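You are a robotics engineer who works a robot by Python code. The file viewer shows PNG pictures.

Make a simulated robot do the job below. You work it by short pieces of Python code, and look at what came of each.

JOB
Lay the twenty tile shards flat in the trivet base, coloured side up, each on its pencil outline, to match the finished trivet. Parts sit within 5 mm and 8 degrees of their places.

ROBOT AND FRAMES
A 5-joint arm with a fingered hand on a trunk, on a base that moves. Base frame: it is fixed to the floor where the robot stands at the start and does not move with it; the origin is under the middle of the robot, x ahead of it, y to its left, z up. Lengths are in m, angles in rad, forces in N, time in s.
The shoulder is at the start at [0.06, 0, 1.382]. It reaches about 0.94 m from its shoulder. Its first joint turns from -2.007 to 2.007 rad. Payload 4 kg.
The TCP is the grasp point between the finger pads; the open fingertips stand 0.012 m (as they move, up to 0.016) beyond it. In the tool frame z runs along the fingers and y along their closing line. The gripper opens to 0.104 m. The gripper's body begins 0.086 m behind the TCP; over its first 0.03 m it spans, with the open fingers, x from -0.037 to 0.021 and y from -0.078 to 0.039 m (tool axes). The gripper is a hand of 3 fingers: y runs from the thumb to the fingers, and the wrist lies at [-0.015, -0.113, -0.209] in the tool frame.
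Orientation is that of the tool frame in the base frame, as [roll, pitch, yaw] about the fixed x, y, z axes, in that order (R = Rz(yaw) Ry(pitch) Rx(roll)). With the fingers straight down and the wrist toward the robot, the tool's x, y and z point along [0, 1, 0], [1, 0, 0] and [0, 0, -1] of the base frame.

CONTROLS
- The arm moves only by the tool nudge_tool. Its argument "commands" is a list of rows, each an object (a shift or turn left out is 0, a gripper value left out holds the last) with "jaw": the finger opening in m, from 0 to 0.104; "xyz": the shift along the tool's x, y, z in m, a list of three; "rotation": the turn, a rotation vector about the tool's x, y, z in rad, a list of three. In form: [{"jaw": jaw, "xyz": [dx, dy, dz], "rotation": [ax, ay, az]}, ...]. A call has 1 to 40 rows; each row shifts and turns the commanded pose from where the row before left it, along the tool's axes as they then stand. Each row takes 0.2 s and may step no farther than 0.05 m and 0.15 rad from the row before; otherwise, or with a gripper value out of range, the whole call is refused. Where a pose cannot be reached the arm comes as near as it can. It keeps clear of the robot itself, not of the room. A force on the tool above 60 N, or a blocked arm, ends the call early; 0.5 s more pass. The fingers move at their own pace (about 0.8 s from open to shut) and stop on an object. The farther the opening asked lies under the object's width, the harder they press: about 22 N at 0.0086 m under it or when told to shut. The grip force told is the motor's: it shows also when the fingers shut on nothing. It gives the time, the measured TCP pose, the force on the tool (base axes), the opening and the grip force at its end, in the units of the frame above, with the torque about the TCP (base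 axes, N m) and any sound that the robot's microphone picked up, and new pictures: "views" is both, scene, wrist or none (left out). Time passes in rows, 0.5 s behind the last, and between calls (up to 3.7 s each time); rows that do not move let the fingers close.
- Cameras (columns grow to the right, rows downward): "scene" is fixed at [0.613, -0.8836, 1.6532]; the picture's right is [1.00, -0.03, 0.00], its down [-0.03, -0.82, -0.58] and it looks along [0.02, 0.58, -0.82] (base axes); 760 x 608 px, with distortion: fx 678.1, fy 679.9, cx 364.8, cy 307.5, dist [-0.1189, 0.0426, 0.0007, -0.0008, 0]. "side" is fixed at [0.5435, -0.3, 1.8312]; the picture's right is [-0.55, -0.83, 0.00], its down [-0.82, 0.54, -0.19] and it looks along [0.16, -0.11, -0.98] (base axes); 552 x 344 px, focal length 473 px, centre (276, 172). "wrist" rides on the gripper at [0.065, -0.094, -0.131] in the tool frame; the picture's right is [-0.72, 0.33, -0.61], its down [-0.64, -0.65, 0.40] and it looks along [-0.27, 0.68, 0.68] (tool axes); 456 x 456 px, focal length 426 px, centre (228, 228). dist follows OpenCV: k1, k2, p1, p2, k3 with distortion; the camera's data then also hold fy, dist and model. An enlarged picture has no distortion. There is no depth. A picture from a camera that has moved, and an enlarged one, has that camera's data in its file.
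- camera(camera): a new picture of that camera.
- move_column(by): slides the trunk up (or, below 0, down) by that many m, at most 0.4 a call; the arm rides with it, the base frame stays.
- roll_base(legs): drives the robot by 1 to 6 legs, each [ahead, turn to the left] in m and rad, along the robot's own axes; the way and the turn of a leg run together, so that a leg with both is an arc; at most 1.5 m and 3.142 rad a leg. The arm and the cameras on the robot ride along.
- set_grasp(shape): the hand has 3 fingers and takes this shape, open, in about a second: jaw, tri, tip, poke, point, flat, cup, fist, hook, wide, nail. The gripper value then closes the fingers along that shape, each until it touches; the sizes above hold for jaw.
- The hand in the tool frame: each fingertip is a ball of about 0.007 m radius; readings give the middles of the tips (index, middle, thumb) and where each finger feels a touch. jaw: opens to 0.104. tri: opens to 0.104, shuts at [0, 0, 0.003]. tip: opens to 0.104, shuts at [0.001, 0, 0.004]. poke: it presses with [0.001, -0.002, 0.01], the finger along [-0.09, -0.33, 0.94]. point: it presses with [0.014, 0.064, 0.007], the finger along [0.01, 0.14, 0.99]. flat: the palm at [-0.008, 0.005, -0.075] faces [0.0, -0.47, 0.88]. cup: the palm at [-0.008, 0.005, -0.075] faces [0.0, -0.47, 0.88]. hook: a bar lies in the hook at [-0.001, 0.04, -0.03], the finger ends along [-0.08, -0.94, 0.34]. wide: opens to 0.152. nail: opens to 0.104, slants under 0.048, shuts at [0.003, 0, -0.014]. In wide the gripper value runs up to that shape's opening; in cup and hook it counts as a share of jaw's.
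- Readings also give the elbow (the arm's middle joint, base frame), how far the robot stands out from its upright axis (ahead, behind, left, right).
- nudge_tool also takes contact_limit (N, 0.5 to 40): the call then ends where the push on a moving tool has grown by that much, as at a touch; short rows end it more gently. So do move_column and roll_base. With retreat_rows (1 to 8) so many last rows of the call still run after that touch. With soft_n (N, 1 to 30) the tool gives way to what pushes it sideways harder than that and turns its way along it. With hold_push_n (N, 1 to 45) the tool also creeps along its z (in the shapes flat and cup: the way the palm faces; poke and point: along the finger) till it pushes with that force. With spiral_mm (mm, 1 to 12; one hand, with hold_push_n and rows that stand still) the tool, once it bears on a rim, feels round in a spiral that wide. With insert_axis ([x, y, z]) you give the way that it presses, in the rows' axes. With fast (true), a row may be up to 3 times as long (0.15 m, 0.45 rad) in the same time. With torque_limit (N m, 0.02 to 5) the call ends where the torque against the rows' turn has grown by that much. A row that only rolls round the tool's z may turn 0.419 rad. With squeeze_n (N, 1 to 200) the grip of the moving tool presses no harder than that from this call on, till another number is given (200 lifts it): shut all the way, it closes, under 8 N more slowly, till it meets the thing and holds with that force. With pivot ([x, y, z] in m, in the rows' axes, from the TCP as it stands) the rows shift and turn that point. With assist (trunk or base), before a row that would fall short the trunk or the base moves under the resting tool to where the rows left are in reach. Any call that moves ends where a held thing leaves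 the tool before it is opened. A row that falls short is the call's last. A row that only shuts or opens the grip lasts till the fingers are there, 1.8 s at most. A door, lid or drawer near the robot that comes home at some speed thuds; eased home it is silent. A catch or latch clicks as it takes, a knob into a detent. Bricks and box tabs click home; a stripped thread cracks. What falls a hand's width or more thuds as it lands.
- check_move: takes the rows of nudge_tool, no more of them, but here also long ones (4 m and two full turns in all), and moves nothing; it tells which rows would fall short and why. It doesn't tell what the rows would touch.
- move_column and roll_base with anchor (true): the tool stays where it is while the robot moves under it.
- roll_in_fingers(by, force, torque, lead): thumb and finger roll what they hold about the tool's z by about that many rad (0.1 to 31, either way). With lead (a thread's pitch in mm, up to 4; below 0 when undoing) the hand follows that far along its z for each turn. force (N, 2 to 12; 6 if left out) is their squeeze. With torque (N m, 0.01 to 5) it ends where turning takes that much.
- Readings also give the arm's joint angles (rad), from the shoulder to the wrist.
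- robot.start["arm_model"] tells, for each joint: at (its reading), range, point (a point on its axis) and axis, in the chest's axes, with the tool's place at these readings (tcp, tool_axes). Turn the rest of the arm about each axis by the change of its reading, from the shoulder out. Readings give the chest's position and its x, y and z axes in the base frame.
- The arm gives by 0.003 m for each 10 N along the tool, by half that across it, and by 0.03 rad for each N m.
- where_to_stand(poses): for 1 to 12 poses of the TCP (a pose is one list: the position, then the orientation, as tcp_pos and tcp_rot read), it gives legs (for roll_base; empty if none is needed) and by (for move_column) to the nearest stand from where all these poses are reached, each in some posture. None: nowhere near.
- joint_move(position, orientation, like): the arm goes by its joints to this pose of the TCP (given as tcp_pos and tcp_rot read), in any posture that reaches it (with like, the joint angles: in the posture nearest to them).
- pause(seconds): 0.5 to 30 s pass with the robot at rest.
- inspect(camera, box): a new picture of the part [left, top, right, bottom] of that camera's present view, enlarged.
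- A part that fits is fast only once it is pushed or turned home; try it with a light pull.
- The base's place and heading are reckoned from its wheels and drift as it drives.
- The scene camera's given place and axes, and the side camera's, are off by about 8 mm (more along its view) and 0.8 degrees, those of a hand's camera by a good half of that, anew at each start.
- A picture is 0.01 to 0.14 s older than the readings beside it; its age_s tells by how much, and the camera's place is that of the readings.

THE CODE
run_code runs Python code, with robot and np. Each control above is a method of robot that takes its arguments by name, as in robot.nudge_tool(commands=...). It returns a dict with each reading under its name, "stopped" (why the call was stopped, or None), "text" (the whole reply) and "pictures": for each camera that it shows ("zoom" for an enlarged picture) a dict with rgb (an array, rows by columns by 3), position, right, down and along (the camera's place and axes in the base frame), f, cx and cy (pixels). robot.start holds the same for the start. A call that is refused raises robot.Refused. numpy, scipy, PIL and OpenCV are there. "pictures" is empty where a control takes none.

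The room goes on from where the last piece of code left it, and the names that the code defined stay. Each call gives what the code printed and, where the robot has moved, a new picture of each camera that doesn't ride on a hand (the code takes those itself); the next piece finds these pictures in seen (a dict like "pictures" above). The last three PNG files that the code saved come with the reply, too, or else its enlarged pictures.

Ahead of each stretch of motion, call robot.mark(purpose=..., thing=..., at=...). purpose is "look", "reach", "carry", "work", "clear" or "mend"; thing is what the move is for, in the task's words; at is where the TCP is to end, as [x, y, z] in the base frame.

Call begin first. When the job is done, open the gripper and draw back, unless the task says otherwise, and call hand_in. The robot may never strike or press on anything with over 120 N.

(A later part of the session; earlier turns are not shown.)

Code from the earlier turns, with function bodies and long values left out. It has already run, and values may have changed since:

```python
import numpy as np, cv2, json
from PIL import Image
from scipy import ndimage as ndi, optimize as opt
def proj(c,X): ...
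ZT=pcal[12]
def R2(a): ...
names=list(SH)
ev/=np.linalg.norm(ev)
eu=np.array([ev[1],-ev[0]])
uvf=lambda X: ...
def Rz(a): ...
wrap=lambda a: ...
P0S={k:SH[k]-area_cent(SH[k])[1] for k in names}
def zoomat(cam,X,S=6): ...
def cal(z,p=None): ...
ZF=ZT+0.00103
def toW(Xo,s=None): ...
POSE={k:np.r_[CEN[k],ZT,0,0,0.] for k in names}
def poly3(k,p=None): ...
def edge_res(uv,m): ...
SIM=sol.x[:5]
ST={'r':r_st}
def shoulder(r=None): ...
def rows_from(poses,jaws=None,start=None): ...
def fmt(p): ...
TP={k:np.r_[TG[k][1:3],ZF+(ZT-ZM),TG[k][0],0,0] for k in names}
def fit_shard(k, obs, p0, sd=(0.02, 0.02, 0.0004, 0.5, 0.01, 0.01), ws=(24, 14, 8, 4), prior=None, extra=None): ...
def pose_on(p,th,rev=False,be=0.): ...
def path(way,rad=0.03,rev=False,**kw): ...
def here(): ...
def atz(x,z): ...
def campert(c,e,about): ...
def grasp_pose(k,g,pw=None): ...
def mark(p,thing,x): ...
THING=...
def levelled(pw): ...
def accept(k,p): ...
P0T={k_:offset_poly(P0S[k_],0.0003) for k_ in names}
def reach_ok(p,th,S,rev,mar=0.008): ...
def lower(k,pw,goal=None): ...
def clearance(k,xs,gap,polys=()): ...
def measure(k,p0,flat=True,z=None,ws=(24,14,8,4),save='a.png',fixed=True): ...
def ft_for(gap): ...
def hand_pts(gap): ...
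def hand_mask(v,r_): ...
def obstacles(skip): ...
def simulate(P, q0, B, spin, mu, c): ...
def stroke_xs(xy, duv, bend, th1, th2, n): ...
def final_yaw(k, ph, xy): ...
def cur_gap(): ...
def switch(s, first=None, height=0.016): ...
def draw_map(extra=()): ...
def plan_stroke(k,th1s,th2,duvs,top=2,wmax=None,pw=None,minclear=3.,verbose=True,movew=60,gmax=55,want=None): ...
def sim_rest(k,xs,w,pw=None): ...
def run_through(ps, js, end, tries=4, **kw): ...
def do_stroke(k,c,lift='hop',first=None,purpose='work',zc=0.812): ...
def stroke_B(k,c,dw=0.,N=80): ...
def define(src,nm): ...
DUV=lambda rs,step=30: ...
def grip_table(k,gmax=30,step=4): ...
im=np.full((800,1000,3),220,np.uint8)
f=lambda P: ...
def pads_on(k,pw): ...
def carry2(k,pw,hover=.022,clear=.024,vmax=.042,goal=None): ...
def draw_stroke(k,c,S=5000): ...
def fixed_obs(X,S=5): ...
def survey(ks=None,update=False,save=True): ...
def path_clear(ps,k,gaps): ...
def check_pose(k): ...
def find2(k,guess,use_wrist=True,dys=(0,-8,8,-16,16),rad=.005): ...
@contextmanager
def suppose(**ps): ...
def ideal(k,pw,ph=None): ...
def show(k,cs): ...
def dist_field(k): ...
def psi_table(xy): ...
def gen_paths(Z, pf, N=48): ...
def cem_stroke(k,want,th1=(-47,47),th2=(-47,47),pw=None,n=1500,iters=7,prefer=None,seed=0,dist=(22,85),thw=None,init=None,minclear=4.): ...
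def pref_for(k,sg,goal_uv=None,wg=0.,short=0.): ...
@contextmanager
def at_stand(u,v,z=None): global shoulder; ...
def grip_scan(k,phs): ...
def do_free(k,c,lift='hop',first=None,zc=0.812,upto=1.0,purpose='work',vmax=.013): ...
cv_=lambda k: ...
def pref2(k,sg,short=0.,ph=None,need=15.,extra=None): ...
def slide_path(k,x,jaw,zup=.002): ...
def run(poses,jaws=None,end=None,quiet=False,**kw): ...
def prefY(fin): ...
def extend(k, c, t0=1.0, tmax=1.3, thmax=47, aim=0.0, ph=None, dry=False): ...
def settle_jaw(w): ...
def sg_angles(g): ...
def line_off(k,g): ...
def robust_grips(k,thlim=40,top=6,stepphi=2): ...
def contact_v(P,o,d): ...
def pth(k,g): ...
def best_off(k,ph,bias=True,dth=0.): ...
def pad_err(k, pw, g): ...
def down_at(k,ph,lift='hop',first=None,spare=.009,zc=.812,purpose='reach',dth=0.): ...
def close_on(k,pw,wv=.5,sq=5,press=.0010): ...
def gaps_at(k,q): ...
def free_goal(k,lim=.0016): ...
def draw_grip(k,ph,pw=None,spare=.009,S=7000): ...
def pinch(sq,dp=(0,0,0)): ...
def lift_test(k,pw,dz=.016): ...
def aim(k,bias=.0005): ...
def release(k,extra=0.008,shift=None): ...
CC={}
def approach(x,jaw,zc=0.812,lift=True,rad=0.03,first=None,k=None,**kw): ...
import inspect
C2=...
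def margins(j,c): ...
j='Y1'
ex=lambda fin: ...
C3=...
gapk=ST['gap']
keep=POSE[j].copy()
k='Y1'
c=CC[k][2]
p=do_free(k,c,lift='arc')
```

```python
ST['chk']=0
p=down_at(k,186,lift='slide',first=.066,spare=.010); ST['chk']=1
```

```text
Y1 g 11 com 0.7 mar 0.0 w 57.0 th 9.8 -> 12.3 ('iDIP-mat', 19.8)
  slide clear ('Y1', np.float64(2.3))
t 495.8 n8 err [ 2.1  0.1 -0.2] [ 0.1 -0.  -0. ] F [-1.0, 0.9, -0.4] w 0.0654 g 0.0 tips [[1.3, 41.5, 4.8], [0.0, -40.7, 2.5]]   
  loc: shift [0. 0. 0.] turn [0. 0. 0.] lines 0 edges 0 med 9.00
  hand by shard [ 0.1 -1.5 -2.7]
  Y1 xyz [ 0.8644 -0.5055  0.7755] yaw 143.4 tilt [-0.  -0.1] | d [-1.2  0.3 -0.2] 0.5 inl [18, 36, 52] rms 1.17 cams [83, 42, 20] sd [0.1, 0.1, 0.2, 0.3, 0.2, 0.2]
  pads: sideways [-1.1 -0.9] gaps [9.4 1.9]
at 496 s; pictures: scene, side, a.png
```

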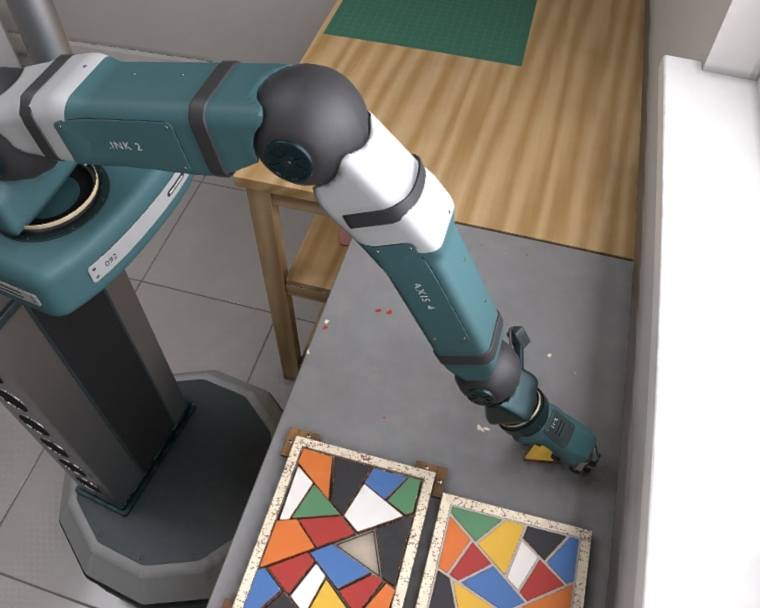

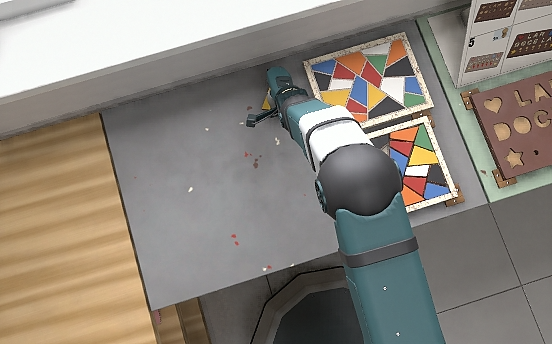

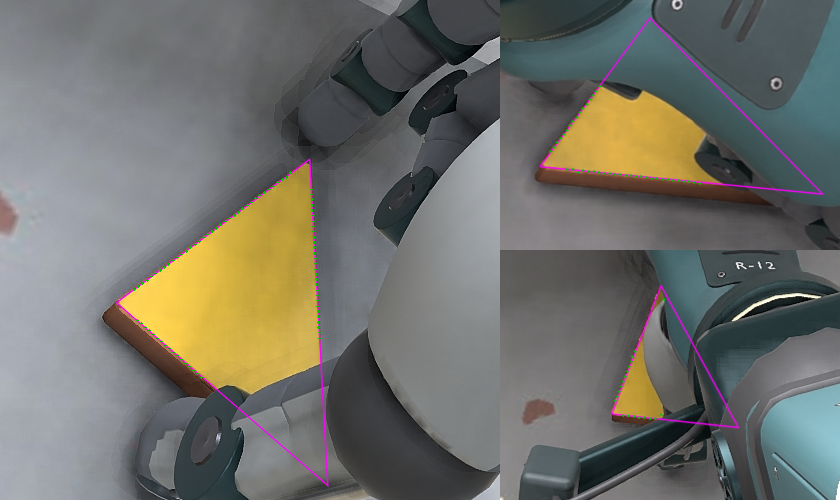

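```python
v=ST['v']; about=toW(v['cmd'][0]); obs=[(v['c2'],v['rgb'],v['mk'])]
for cam in('scene','side'):
    z_=zoomat(cam,p[:3]); obs.append((cal(z_),z_['rgb'],None))
_,ms,inf=fit_shard(k,obs,p,sd=(.02,.02,.0003,.5,.004,.004),ws=(6,4))
print(np.round(P0T[k]*1e3,2),np.round(P0S[k]*1e3,2))
def grow(P,dl):
    n=len(P); L=[]
    for a,b,d_ in zip(P,np.roll(P,-1,0),dl):
        t=(b-a)/np.linalg.norm(b-a); nn=np.array([t[1],-t[0]]); L.append((nn,nn@a+d_))
    return np.array([np.linalg.solve([L[i-1][0],L[i][0]],[L[i-1][1],L[i][1]]) for i in range(n)])
er=np.r_[R2(-SIM[3])@(np.array(ST['r']['tcp_pos'])-ST['cmd'][0])[:2],(np.array(ST['r']['tcp_pos'])-ST['cmd'][0])[2]]; print('read err',np.round(er*1e3,1))
for sz in(.0003,.001):
    def res(q):
        Pq=grow(P0T[k],[q[3]]*3)@R2(q[2]).T+q[:2]; P3=np.c_[Pq,np.full(3,ZT)]; P3f=np.c_[grow(P0T[k],[q[7]]*3)@R2(q[2]).T+q[:2],np.full(3,ZT)]
        cs=[campert(v['c'],np.r_[q[4:7],0,0,0],about),obs[1][0],obs[2][0]]
        return np.r_[np.concatenate([edge_res(proj(c_,PP),m) for c_,m,PP in zip(cs,ms,(P3,P3f,P3f))])/2,(q[4:7]-er*.5)/[.001,.001,sz],q[3]/.001,q[7]/.001]
    s=opt.least_squares(res,np.r_[p[:2],p[3],0,0,0,0,0],x_scale=[.001,.001,.03]+[.001]*5,loss='soft_l1'); q=s.x
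    print('shard d',np.round((q[:2]-p[:2])*1e3,1),'yaw %.1f'%np.degrees(q[2]),'grow wrist %.2f fixed %.2f'%(q[3]*1e3,q[7]*1e3),'e',np.round(q[4:7]*1e3,1),'cost %.1f'%s.cost)
    keep=ST['v']['pose']; ST['v']['pose']=(v['cmd'][0]+Rz(SIM[3])@q[4:7],keep[1]); pad_err(k,np.r_[q[:2],ZT,q[2],0,0],ST['g']); ST['v']['pose']=keep
Image.fromarray(v['rgb'][370:870,160:660]).resize((1000,1000),Image.BICUBIC).save('a.png')
```

```text
[[-37.84  -5.44]
 [ 17.06 -22.65]
 [ 20.66  28.02]] [[-37.09  -5.36]
 [ 16.79 -22.25]
 [ 20.32  27.48]]
read err [ 2.1  0.1 -0.2]
shard d [0.2 0. ] yaw 143.4 grow wrist 0.00 fixed -0.10 e [-0.4 -0.2 -0.1] cost 2.4
  pads: sideways [-0.4 -0.1] gaps [8.1 3.2]
shard d [0.2 0. ] yaw 143.4 grow wrist -0.01 fixed -0.10 e [-0.3 -0.2 -0.2] cost 2.4
  pads: sideways [-0.4 -0.2] gaps [8.2 3.2]
at 496 s; pictures: a.png
```

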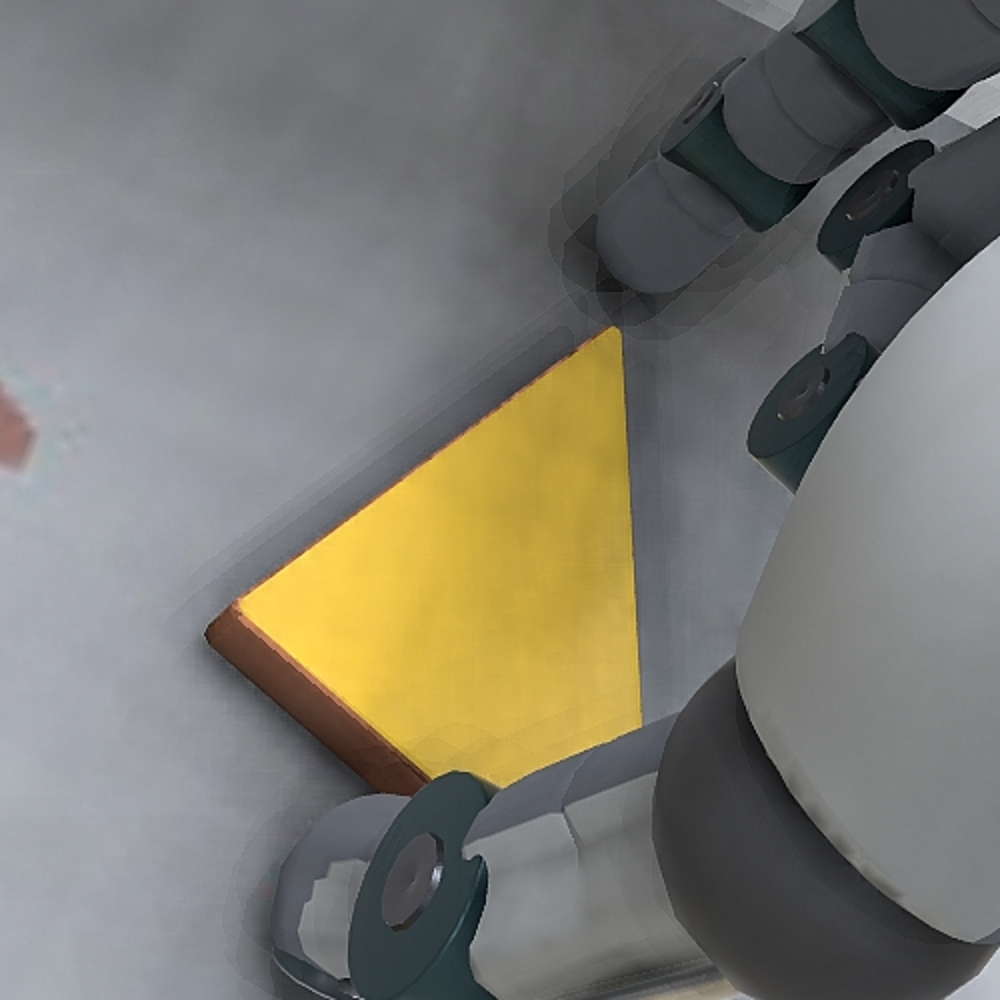

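```python
P0S['Y1']=grow(P0T['Y1'],[-.00003]*3)
p=measure(k,np.r_[q[:2],ZT,q[2],0,0],ws=(8,4))
src=inspect.getsource(close_on).replace("def close_on(","def close_on2(").replace("np.clip(da,-.002,.002)*.8","np.clip(da,-.003,.003)*.9"); define(src,'close_on2')
assert abs(ST['v']['e'][2])<.0012
p=close_on2(k,p,wv=.8,press=.0013)
```

```text
loc: shift [0. 0. 0.] turn [0. 0. 0.] lines 0 edges 0 med 9.00
  hand by shard [-0.3 -0.3 -0.3]
  Y1 xyz [ 0.8647 -0.5055  0.7758] yaw 143.5 tilt [-0. -0.] | d [ 0. -0. -0.] 0.1 inl [49, 42, 55] rms 0.58 cams [84, 44, 20] sd [0.1, 0.1, 0.1, 0.2, 0.2, 0.2]
  pads: sideways [-0.5 -0.2] gaps [8.2 3.1]
  trim [-1.8  1.5 -1.1]
t 497.7 n4 err [-1.1  0.5  0.9] [-0.   0.1  0. ] F [-0.5, 0.6, 1.6] w 0.0504 g 5.2 tips [[0.3, 30.3, 3.6], [0.2, -35.7, 3.2]] touch [[-2.3, 25.3, 5.1], None, [-2.6, -33.4, 5.3]]  {'mean force': [-0.24, 0.04, 2.52]}
  loc: shift [0. 0. 0.] turn [0. 0. 0.] lines 0 edges 0 med 9.00
  hand by shard [-0.8  0.3  0.4]
  Y1 xyz [ 0.8617 -0.5044  0.7758] yaw 142.8 tilt [-0.  0.] | d [-2.9  1.   0. ] -0.7 inl [46, 27, 61] rms 0.75 cams [75, 51, 17] sd [0.1, 0.1, 0.1, 0.2, 0.2, 0.2]
  pads: sideways [1.1 0.9] gaps [-3.  -1.9]
  balls in shard frame [[-41.7, -7.3, 0.1], [24.0, -0.1, 0.5]] dist to side [3.  5.3]
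  touches [[-37.0, -4.5, -1.8], [21.4, 2.1, -2.1]] [0.4 2.6]
  touch line off CoM 0.3
  need th 12.2 at 9.8
at 498 s; pictures: scene, side, a.png
```

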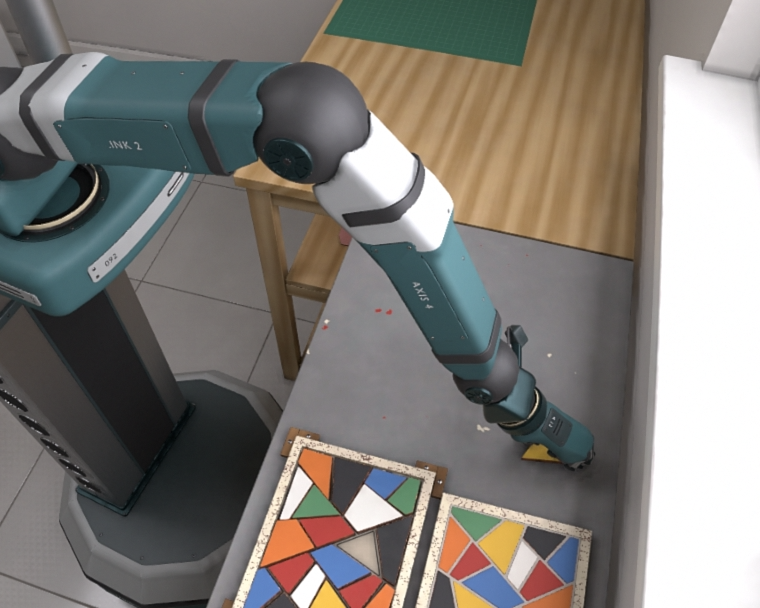

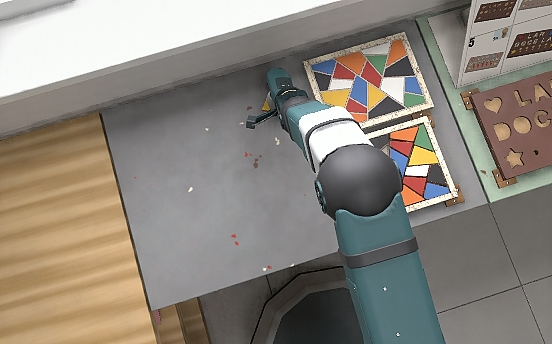

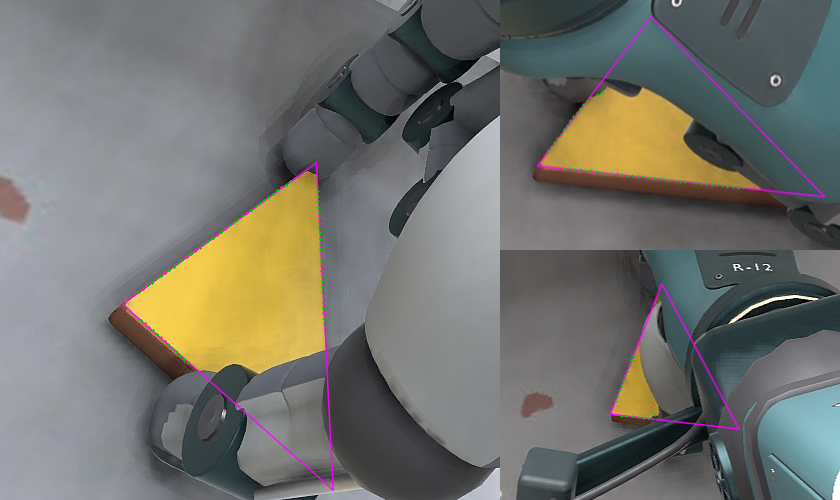

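```python
p1=lift_test2(k,p,.015,pre=(.0006,.0008))
```

```text
t 499.8 n9 err [-1.3  0.1 -0.6] [-0.   0.1  0.1] F [0.0, 0.1, -0.5] w 0.0502 g 5.4 tips [[0.3, 30.3, 3.6], [0.2, -35.7, 3.2]] touch [[-1.1, 25.2, 2.9], None, [-1.6, -30.2, 2.8]]  
  loc: shift [0. 0. 0.] turn [0. 0. 0.] lines 0 edges 0 med 9.00
  hand by shard [-1.7  0.6  1.5]
  Y1 xyz [ 0.8619 -0.5055  0.7897] yaw 143.0 tilt [-2.8  0.6] | d [ 0.2 -1.  -1.1] 0.2 inl [36, 17, 60] rms 0.39 cams [75, 38, 17] sd [0.1, 0.1, 0.2, 0.2, 0.7, 0.7]
  lowest over mat 12.5
  balls in shard frame [[-40.1, -7.5, 1.8], [25.6, -0.4, 3.3]] dist to side [2.6 7. ]
  touches [[-35.1, -5.5, 2.3], [20.0, 0.8, 3.2]] [-0.8  1.2]
  touch line off CoM 1.4
  pads: sideways [1.6 1.5] gaps [-4.6 -0.3]
at 500 s; pictures: scene, side, a.png
```

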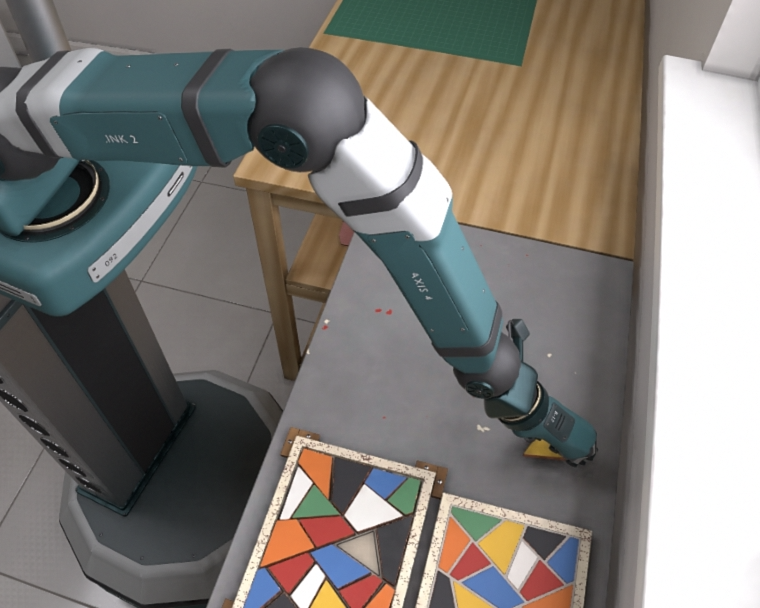

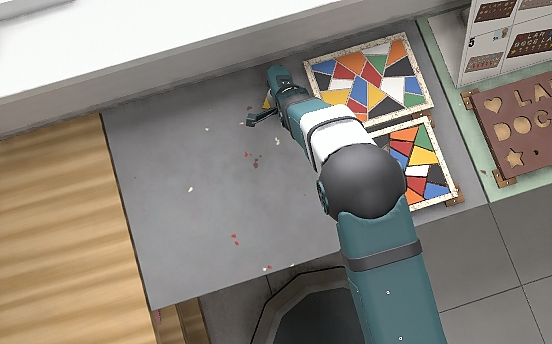

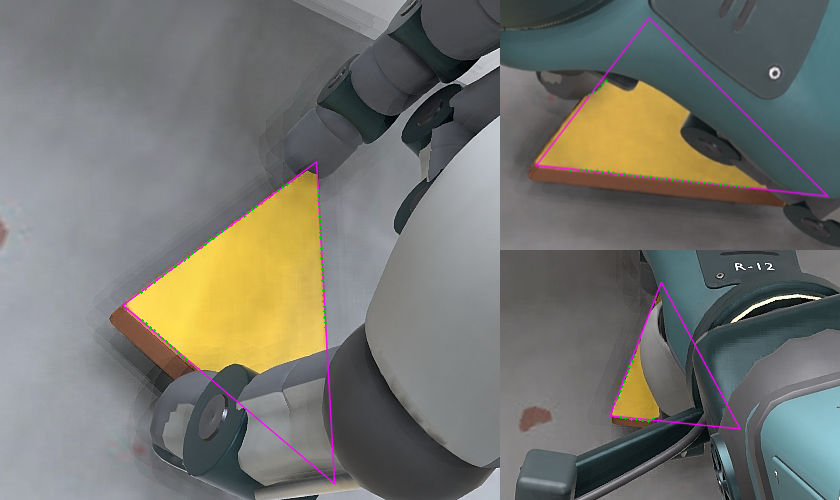

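```python
p1b=p.copy(); p1b[2]=ZT+.0143; p1b[4:]=0
goal=aim(k); p3=carry2(k,p1b,hover=.018,clear=.031,goal=goal,vmax=.04)
```

```text
goal shift [0.2 0.1 0.1] {'R1': np.float64(3.6), 'W1': np.float64(4.1), 'K3': np.float64(4.0), 'B3': np.float64(3.9), 'R2': np.float64(4.2)}
  swing 0.0, th 9.8 -> 12.2, z 0.7867 0.8034 0.8003
t 502.9 n13 err [-0.5  1.3  0.1] [-0. -0.  0.] F [-0.5, -0.3, 0.3] w 0.0501 g 5.1 tips [[0.3, 30.3, 3.6], [0.2, -35.7, 3.2]] touch [[-1.0, 25.2, 2.8], None, [-1.6, -30.4, 3.2]]  
  loc: shift [-0.9  0.3 -2.1] turn [-0.07 -0.01  0.12] lines 0 edges 170 med 0.66
  Y1 xyz [ 0.6078 -0.638   0.8025] yaw 113.8 tilt [ 1.6 -2.1] | d [-0.5 -0.3 -1.1] -0.2 inl [62, 23, 34] rms 0.5 cams [76, 5, 41] sd [0.1, 0.2, 0.4, 0.3, 0.4, 1.2]
  lowest over floor 15.9
  balls in shard frame [[-41.8, -7.6, -0.3], [23.9, 0.1, -0.4]] dist to side [3.2 5.2]
  touches [[-36.8, -5.6, 0.2], [18.4, 1.2, -0.6]] [-0.2 -0.4]
  touch line off CoM 1.0
at 503 s; pictures: scene, side, a.png
```

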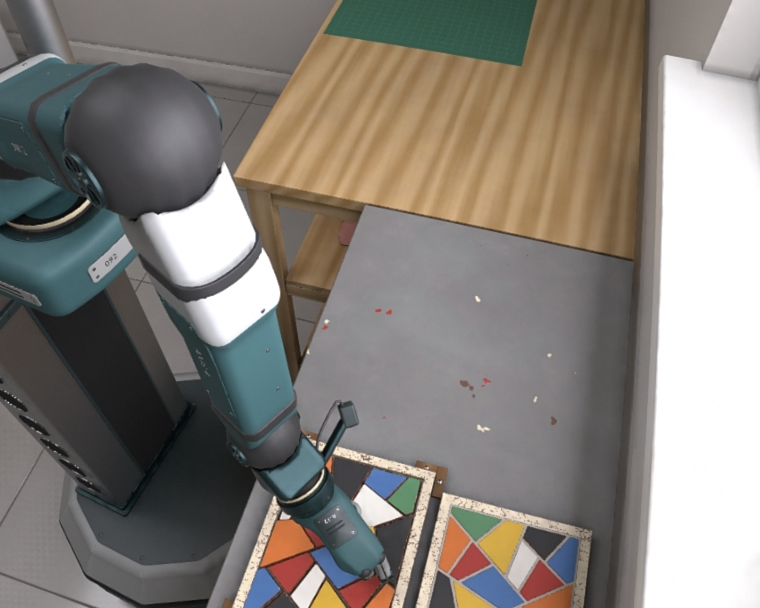

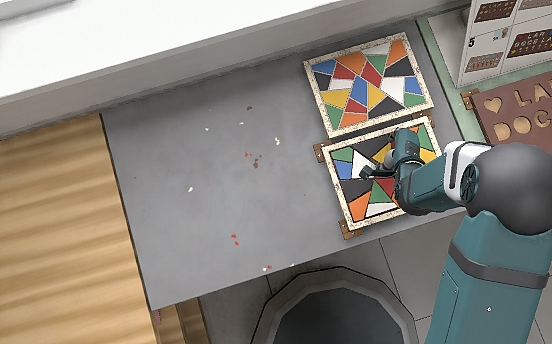

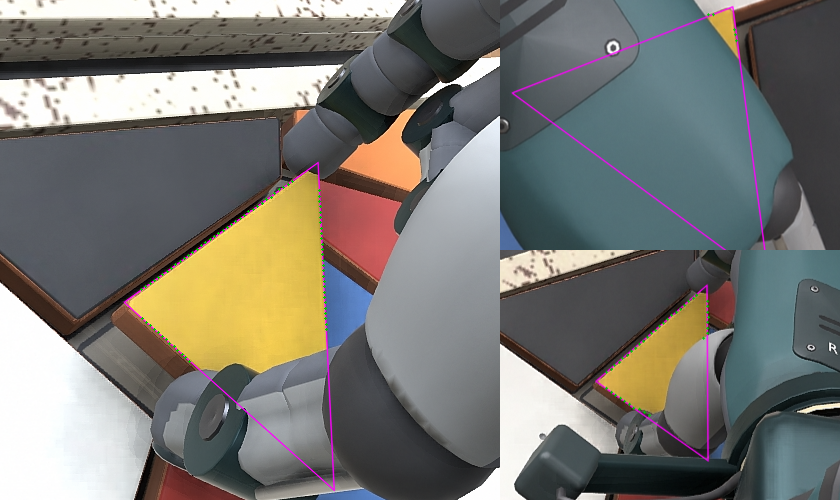

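```python
ST['v']['e'][2]=-.0009
p4=lower(k,p3,goal); print(gaps_at(k,levelled(p4)[0]))
```

```text
swing -2.6 deg, th 12.2 -> 12.1, shift [ 0.6  0.4 -8. ] tips need [9.3 9.3] bottom over floor at release 9.1 mm
t 503.6 n3 err [-0.  -0.8 -2. ] [ 0.  -0.1 -0.2] F [-0.1, 0.6, -0.2] w 0.0501 g 5.1 tips [[0.3, 30.3, 3.6], [0.2, -35.7, 3.2]] touch [[-1.7, 24.8, 2.1], None, [-0.7, -30.5, 2.7]]  
  loc: shift [-0.6 -1.3 -1. ] turn [-0.03 -0.04 -0.02] lines 0 edges 174 med 0.62
  Y1 xyz [ 0.6087 -0.6393  0.7957] yaw 114.0 tilt [ 1.4 -2.4] | d [ 0.4 -1.6  1.2] -0.0 inl [62, 22, 34] rms 0.42 cams [76, 4, 40] sd [0.1, 0.3, 0.5, 0.3, 0.5, 1.2]
  held: off goal [ 0.4 -1.6 -0. ] lowest 8.9
{'R1': np.float64(0.002368258953967639), 'W1': np.float64(0.006217652881761682), 'K3': np.float64(0.003565562748818807), 'B3': np.float64(0.002626441075705588), 'R2': np.float64(0.006341519323181166)}
at 504 s; pictures: scene, side, a.png
```

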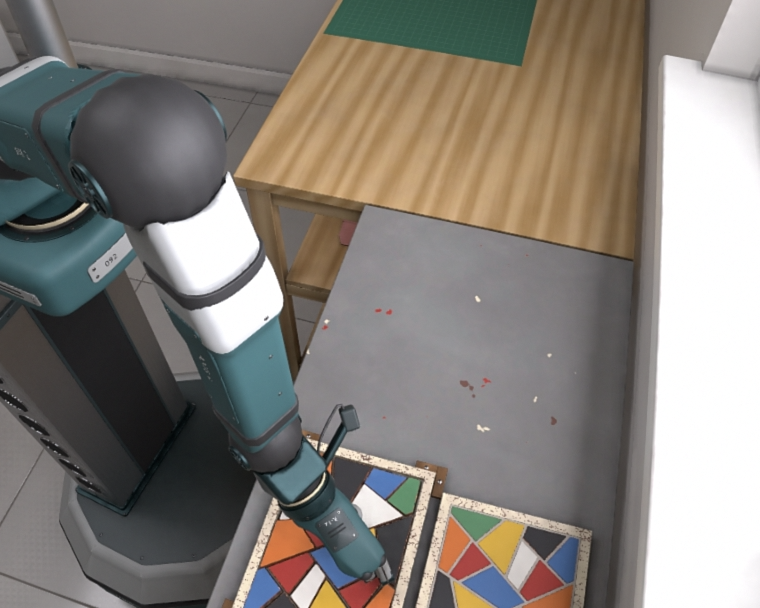

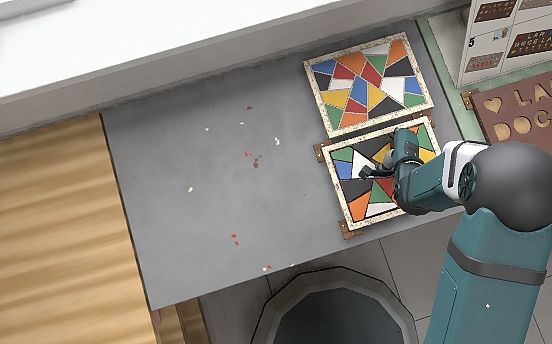

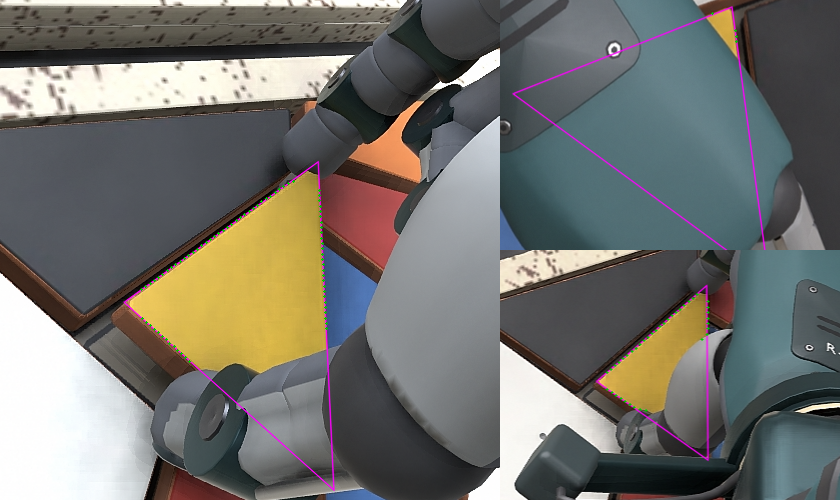

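```python
p=release(k,extra=.011,shift=np.array([-.0002,.0011,0])); print(p)
```

```text
t 505.0 n3 err [-1.3 -0.2 -0.5] [ 0.  -0.1 -0.2] F [0.1, 0.2, -0.8] w 0.0652 g 0.1 tips [[0.2, 39.8, 4.4], [-0.3, -43.2, 2.9]]   {'mean force': [-0.01, -0.2, -0.12]}
  loc: shift [-1.7 -1.1 -1.5] turn [-0.01 -0.06  0.02] lines 0 edges 174 med 0.63
  Y1 xyz [ 0.6075 -0.6382  0.7851] yaw 114.1 tilt [ 0.2 -0.7] | d [-0.3 -0.8 -0.5] 0.2 inl [61, 28, 34] rms 0.17 cams [83, 0, 41] sd [0.1, 0.4, 0.8, 0.3, 0.8, 1.3]
  released: off [-0.3 -0.8 -0.5] 0.2 deg
  loc: shift [-1.7 -1.1 -1.5] turn [-0.01 -0.06  0.01] lines 0 edges 168 med 0.65
  Y1 xyz [ 0.6075 -0.6381  0.7854] yaw 114.1 tilt [ 0.1 -0. ] | d [-0.   0.2 -0.2] -0.0 inl [61, 28, 34] rms 0.29 cams [83, 0, 41] sd [0.1, 0.2, 0.3, 0.2, 0.2, 0.2]
[ 6.07513868e-01 -6.38072357e-01  7.85409919e-01  1.99125133e+00
  1.36168355e-03 -2.54704809e-04]
at 505 s; pictures: scene, side, a.png
```

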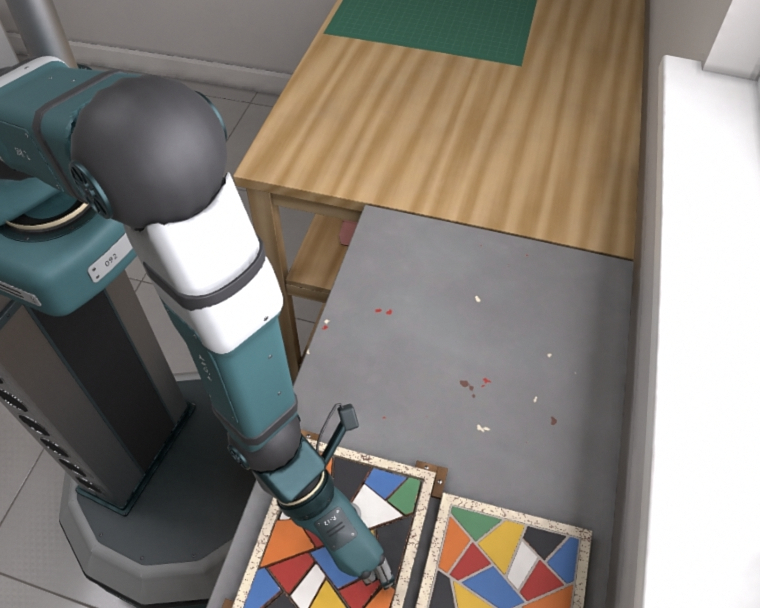

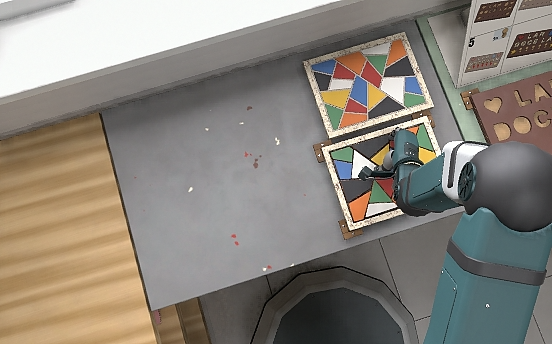

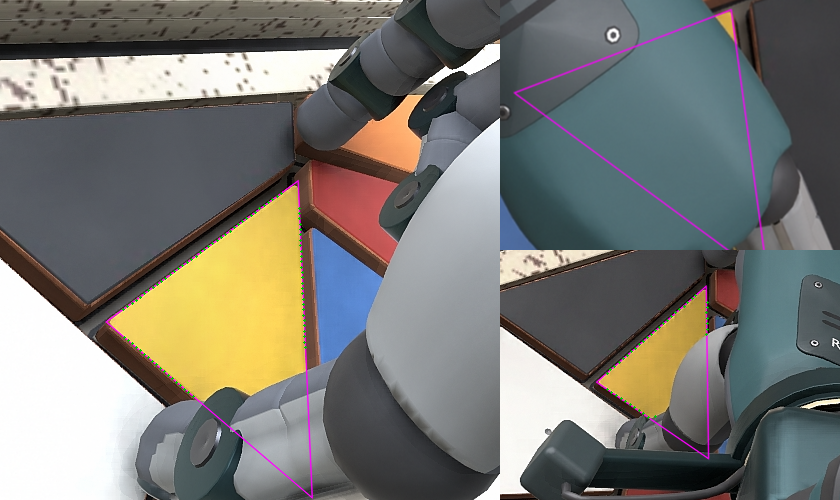

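```python
accept(k,p)
h=here(); uvh=uvf(toW(h[:3])[None,:2])[0]; x=h.copy(); x[:2]+=R2(SIM[3])@((.22-uvh[0])*eu+(.25-uvh[1])*ev); x[2]=h[2]+.075; x[3]=0
m=h+(x-h)*.4; m[:2]+=.045*ev; m[2]=h[2]+.05
ps=path([atz(h,h[2]+.025),m,x],rad=.02,wmax=.135,vmax=.042)
t=robot.check_move(commands=rows_from(ps))['text']; print(len(ps),t[:200])
js=[None]*len(ps); js[3]=.09
keep=ST['cmd']; ST['cmd']=ps[1]; cl=path_clear(ps[2:],None,[.09]); ST['cmd']=keep; print(cl)
assert t.startswith('every row') and cl[1]>3
mark('clear',THING[k],x); r=run(ps,js,end=x)
```

```text
Y1 placed, off [-0.3 -0.7] mm 0.1 deg 20
14 every row is in reach
fingertips at the last pose, as now bent (base frame): [[0.829, -0.295, 0.862], [0.786, -0.305, 0.915], [0.747, -0.297, 0.863]]
(None, 1000.0)
t 508.3 n14 err [ 1.6 -0.7 -1.3] [-0.1  0.  -0.1] F [-0.2, -1.0, -0.5] w 0.0883 g 0.0 tips [[-0.2, 51.7, 4.1], [-0.3, -52.4, 2.7]]
at 508 s; pictures: scene, side
```

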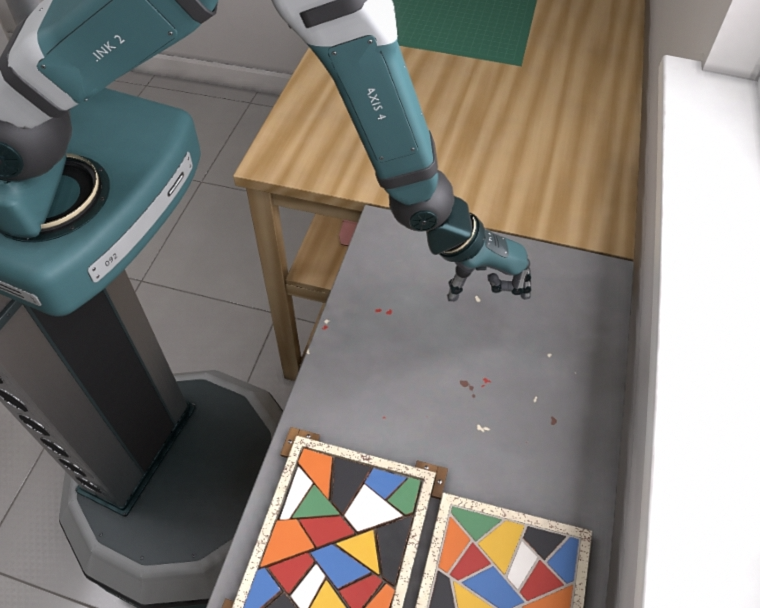

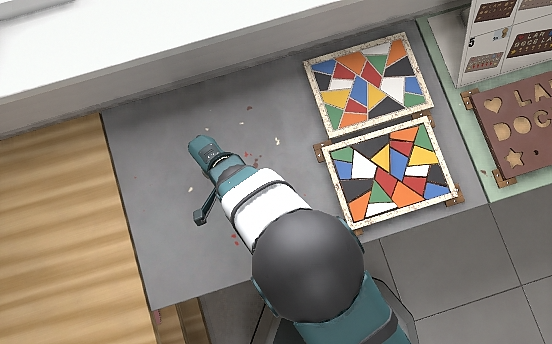

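```python
import io,contextlib
with contextlib.redirect_stdout(io.StringIO()): out=survey(list(names),save=False)
for j in names:
    q=out[j]; obs=fixed_obs(q[:3]); pf_,ms,inf=fit_shard(j,obs,q,sd=(.004,.004,.002,.1,.1,.1),ws=(5,4))
    d=(q-TP[j])[:2]*1e3; dv_=np.linalg.norm(poly3(j,q)[:,:2]-poly3(j,TP[j])[:,:2],axis=1).max()*1e3
    print('%s off %.1f mm %5.1f deg, worst corner %.1f | free fit dz %4.1f tilt'%(j,np.linalg.norm(d),np.degrees(wrap(q[3]-TP[j][3])),dv_,(pf_[2]-TP[j][2])*1e3),np.round(np.degrees(pf_[4:]),1),[len(m) for m in ms],inf['rms'])
z1=robot.inspect(camera='side',box=[290,25,480,245])['pictures']['zoom']; Image.fromarray(z1['rgb']).save('a.png')
z2=robot.inspect(camera='scene',box=[215,420,455,608])['pictures']['zoom']; Image.fromarray(z2['rgb']).save('b.png')
z3=robot.inspect(camera='side',box=[320,110,466,232])['pictures']['zoom']; c3=cal(z3); im=z3['rgb'].copy()
for j in names: cv2.polylines(im,[np.round(proj(c3,poly3(j,TP[j]))*8).astype(np.int32)],True,(255,0,255),1,cv2.LINE_AA,3)
Image.fromarray(im).save('c.png')
```

```text
G1 off 1.6 mm   0.5 deg, worst corner 1.7 | free fit dz  0.3 tilt [ 1.6 -0.2] [79, 47] 1.12
Y1 off 0.7 mm  -0.1 deg, worst corner 0.7 | free fit dz  0.0 tilt [-0.2  0.1] [107, 60] 0.21
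R1 off 0.6 mm  -0.6 deg, worst corner 0.8 | free fit dz  0.2 tilt [1.6 1.7] [82, 48] 0.69
K1 off 0.9 mm   1.4 deg, worst corner 1.5 | free fit dz  0.1 tilt [ 2.3 -2.4] [36, 50] 0.9
W1 off 0.2 mm  -1.3 deg, worst corner 1.1 | free fit dz  0.5 tilt [2.1 0.1] [121, 69] 0.68
B1 off 2.0 mm  -1.1 deg, worst corner 2.5 | free fit dz -0.0 tilt [2.  0.3] [81, 47] 0.89
B2 off 2.1 mm  -1.3 deg, worst corner 2.8 | free fit dz  0.8 tilt [0.2 2.9] [73, 49] 0.83
Y2 off 2.0 mm  -1.0 deg, worst corner 2.5 | free fit dz  1.0 tilt [-2.4 -1.3] [55, 65] 0.29
O1 off 0.3 mm  -0.2 deg, worst corner 0.4 | free fit dz  0.6 tilt [1.9 1.6] [123, 69] 0.84
K2 off 0.7 mm  -0.1 deg, worst corner 0.8 | free fit dz  1.3 tilt [0.2 0.5] [119, 73] 0.56
W2 off 2.7 mm   0.7 deg, worst corner 3.1 | free fit dz  0.5 tilt [2.9 4.4] [101, 60] 0.72
K3 off 1.0 mm  -0.2 deg, worst corner 1.1 | free fit dz  0.6 tilt [-0.5 -0.9] [134, 73] 0.69
O2 off 1.1 mm  -3.7 deg, worst corner 3.2 | free fit dz  1.0 tilt [-2.7 -1.6] [46, 58] 0.45
O3 off 1.2 mm  -1.7 deg, worst corner 2.3 | free fit dz  0.3 tilt [3.1 0.6] [104, 64] 0.78
B3 off 0.8 mm   1.0 deg, worst corner 1.4 | free fit dz  0.6 tilt [ 3.9 -0.2] [118, 64] 0.89
G2 off 1.7 mm   0.1 deg, worst corner 1.7 | free fit dz  0.2 tilt [-3.1 -0.3] [0, 56] 0.26
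G3 off 1.5 mm   0.2 deg, worst corner 1.6 | free fit dz  0.6 tilt [3.  0.6] [99, 58] 0.88
W3 off 0.6 mm   0.7 deg, worst corner 0.8 | free fit dz  1.0 tilt [2.9 3.8] [86, 48] 0.66
R2 off 0.6 mm  -0.5 deg, worst corner 0.8 | free fit dz  0.8 tilt [4. 1.] [104, 60] 0.62
R3 off 0.7 mm  -0.4 deg, worst corner 0.9 | free fit dz  1.8 tilt [6.7 5. ] [97, 36] 0.7
Traceback (most recent call last):
  File "code246", line 9, in <module>
    z3=robot.inspect(camera='side',box=[320,110,466,232])['pictures']['zoom']; c3=cal(z3); im=z3['rgb'].copy()
                                                                                  ~~~^^^^
  File "code13", line 15, in cal
    return adj(z,p[:6] if z['cam']=='side' else p[6:12])
                          ~^^^^^^^
KeyError: 'cam'
at 508 s; pictures: a.png, b.png
```

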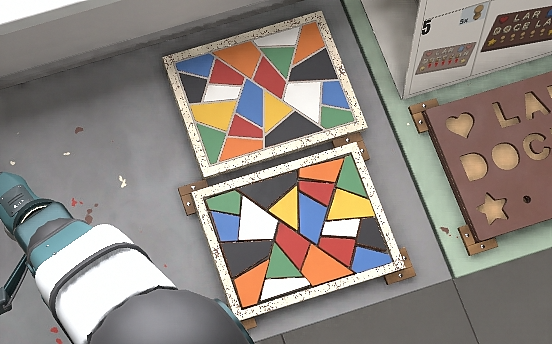

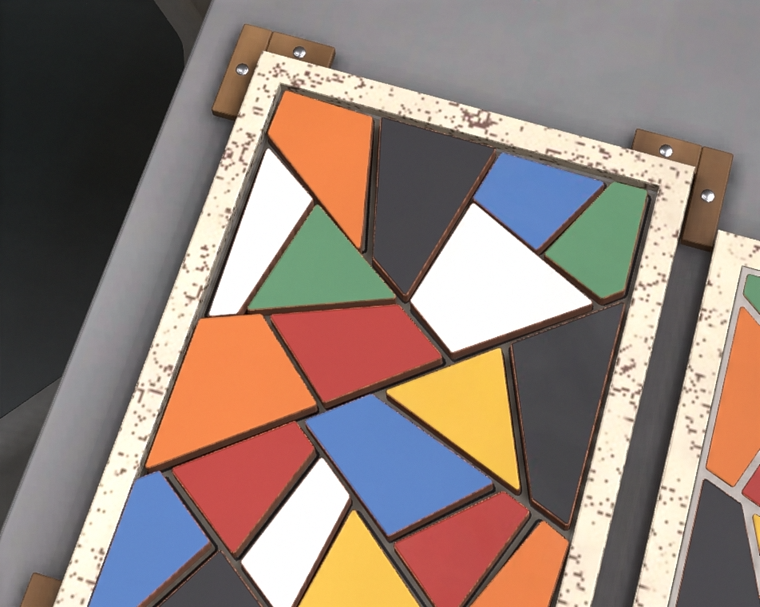

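```python
ims=[]
for cam in('scene','side'):
    z_=zoomat(cam,out['R3'][:3]); c_=cal(z_); uv=proj(c_,out['R3'][:3])[0]; s_=1.6 if cam=='scene' else 2.2
    M=np.array([[s_,0,330-uv[0]*s_],[0,s_,280-uv[1]*s_]]); im=cv2.warpAffine(z_['rgb'],M,(660,560),flags=cv2.INTER_CUBIC); im2=im.copy()
    for dz,col in((0,(255,0,255)),(-(TP['R3'][2]-ZF),(0,255,255))):
        P=poly3('R3',out['R3'])+[0,0,dz]; cv2.polylines(im2,[np.round((proj(c_,P)@M[:,:2].T+M[:,2])*8).astype(np.int32)],True,col,1,cv2.LINE_AA,3)
    ims.append(np.vstack([im,im2]))
Image.fromarray(np.hstack(ims)).save('a.png')
def rect(u0,u1,v0,v1,S=2600):
    z_=robot.inspect(camera='side',box=[290,25,480,245])['pictures']['zoom']; z_['cam']='side'; c_=cal(z_)
    U,V=np.meshgrid(np.arange(u0,u1,1/S),np.arange(v1,v0,-1/S)); o=out['Y1'][:2]; uo=uvf(o[None])[0]
    XY=o+(U.ravel()-uo[0])[:,None]*eu+(V.ravel()-uo[1])[:,None]*ev; px=proj(c_,np.c_[XY,np.full(len(XY),TP['Y1'][2])]).astype(np.float32)
    return cv2.remap(z_['rgb'],px[:,0].reshape(U.shape),px[:,1].reshape(U.shape),cv2.INTER_CUBIC)
A=rect(.455,.735,.025,.245); B=rect(.479,.759,.2385,.4585)[::-1,::-1]; hh=min(len(A),len(B))
Image.fromarray(np.hstack([A[:hh],B[:hh]])).save('b.png')
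```

```text
at 508 s; pictures: a.png, b.png
```

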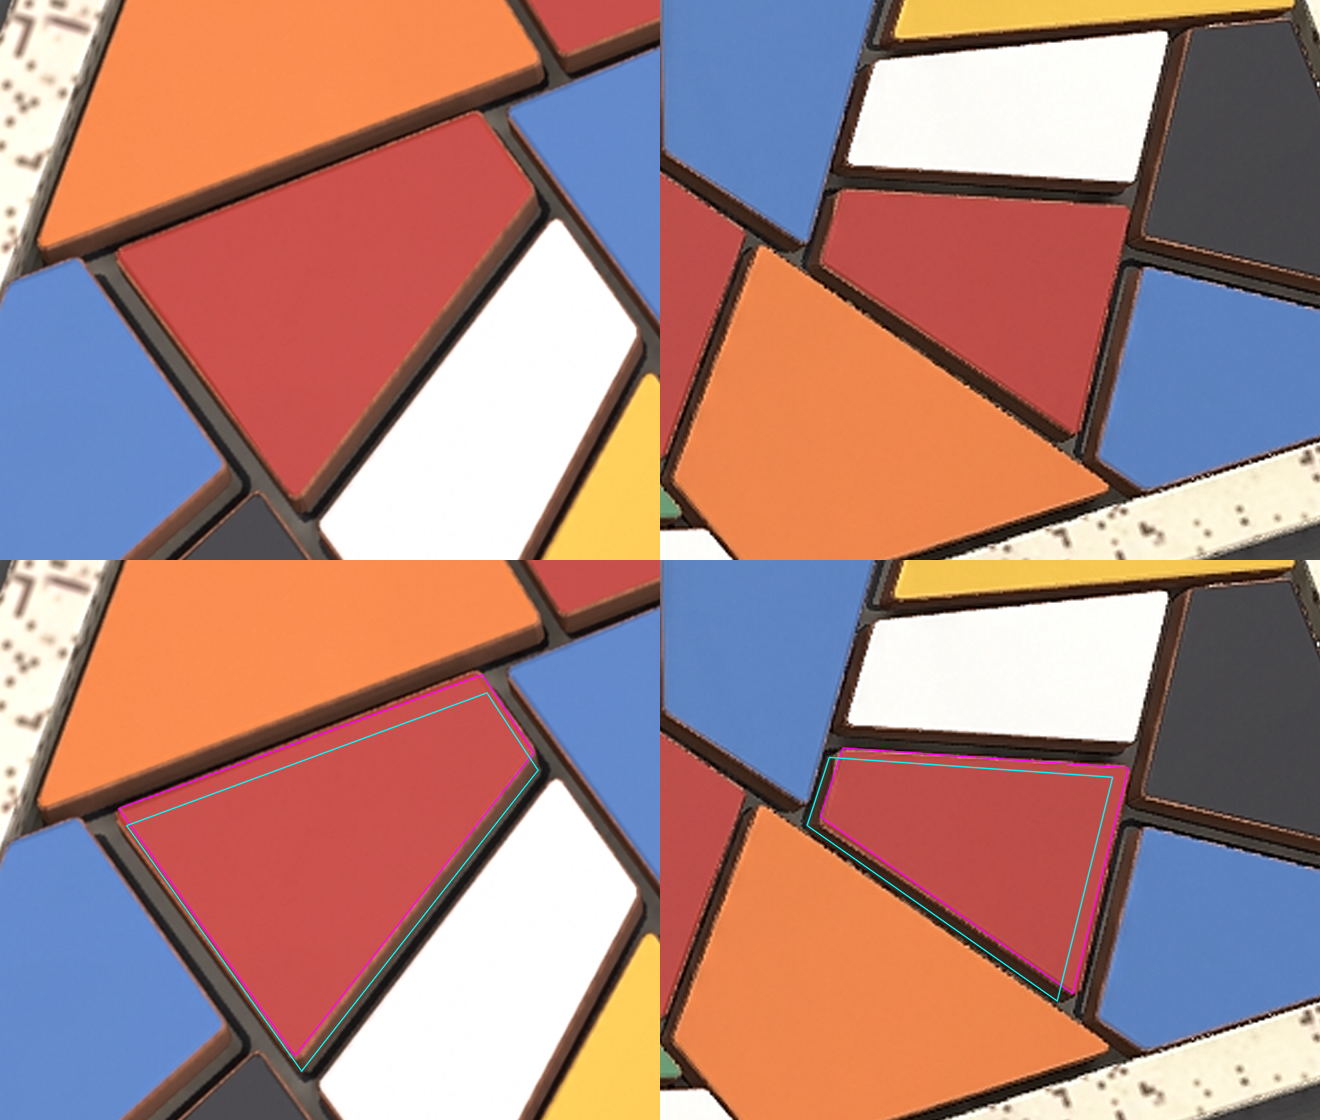

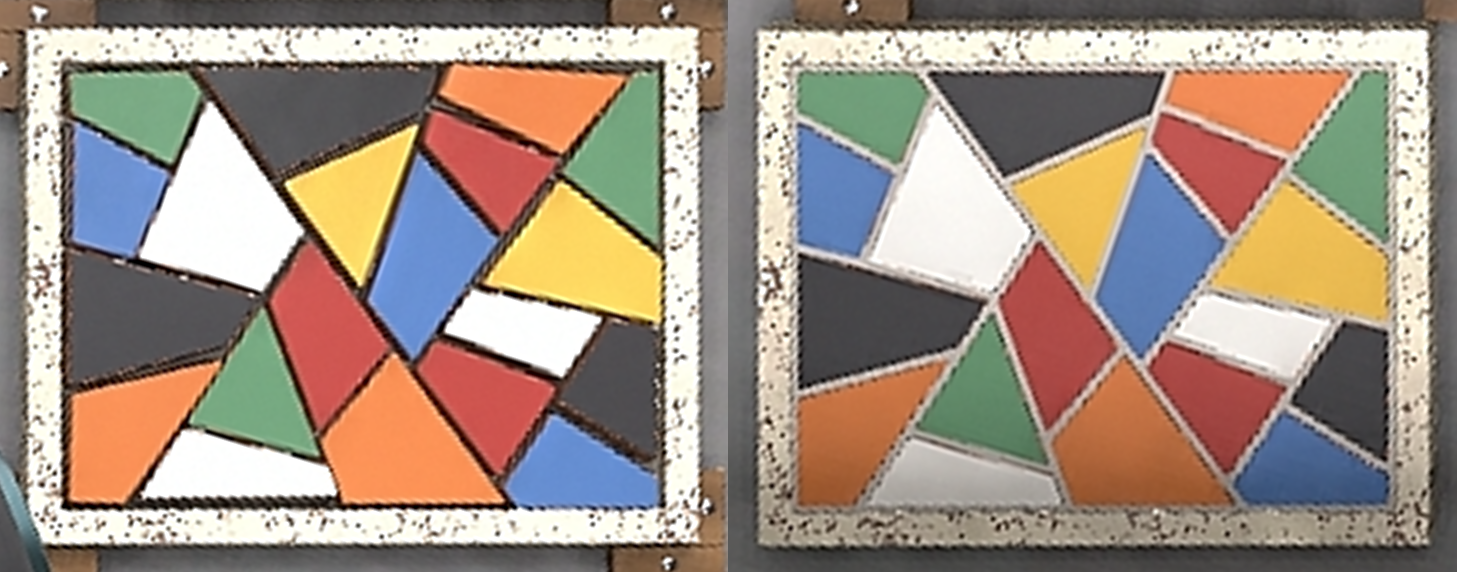

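```python
sp=robot.start['pictures']; print(list(sp))
rows=[]
for cam in('scene','side'):
    if cam in sp:
        a=sp[cam]['rgb']; b=robot.camera(camera=cam)['pictures'][cam]['rgb']; r_=np.hstack([a,b]); rows.append(cv2.resize(r_,(1520,int(r_.shape[0]*1520/r_.shape[1]))))
Image.fromarray(np.vstack(rows)).save('a.png')
```

```text
['scene', 'wrist', 'side']
at 508 s; pictures: a.png
```

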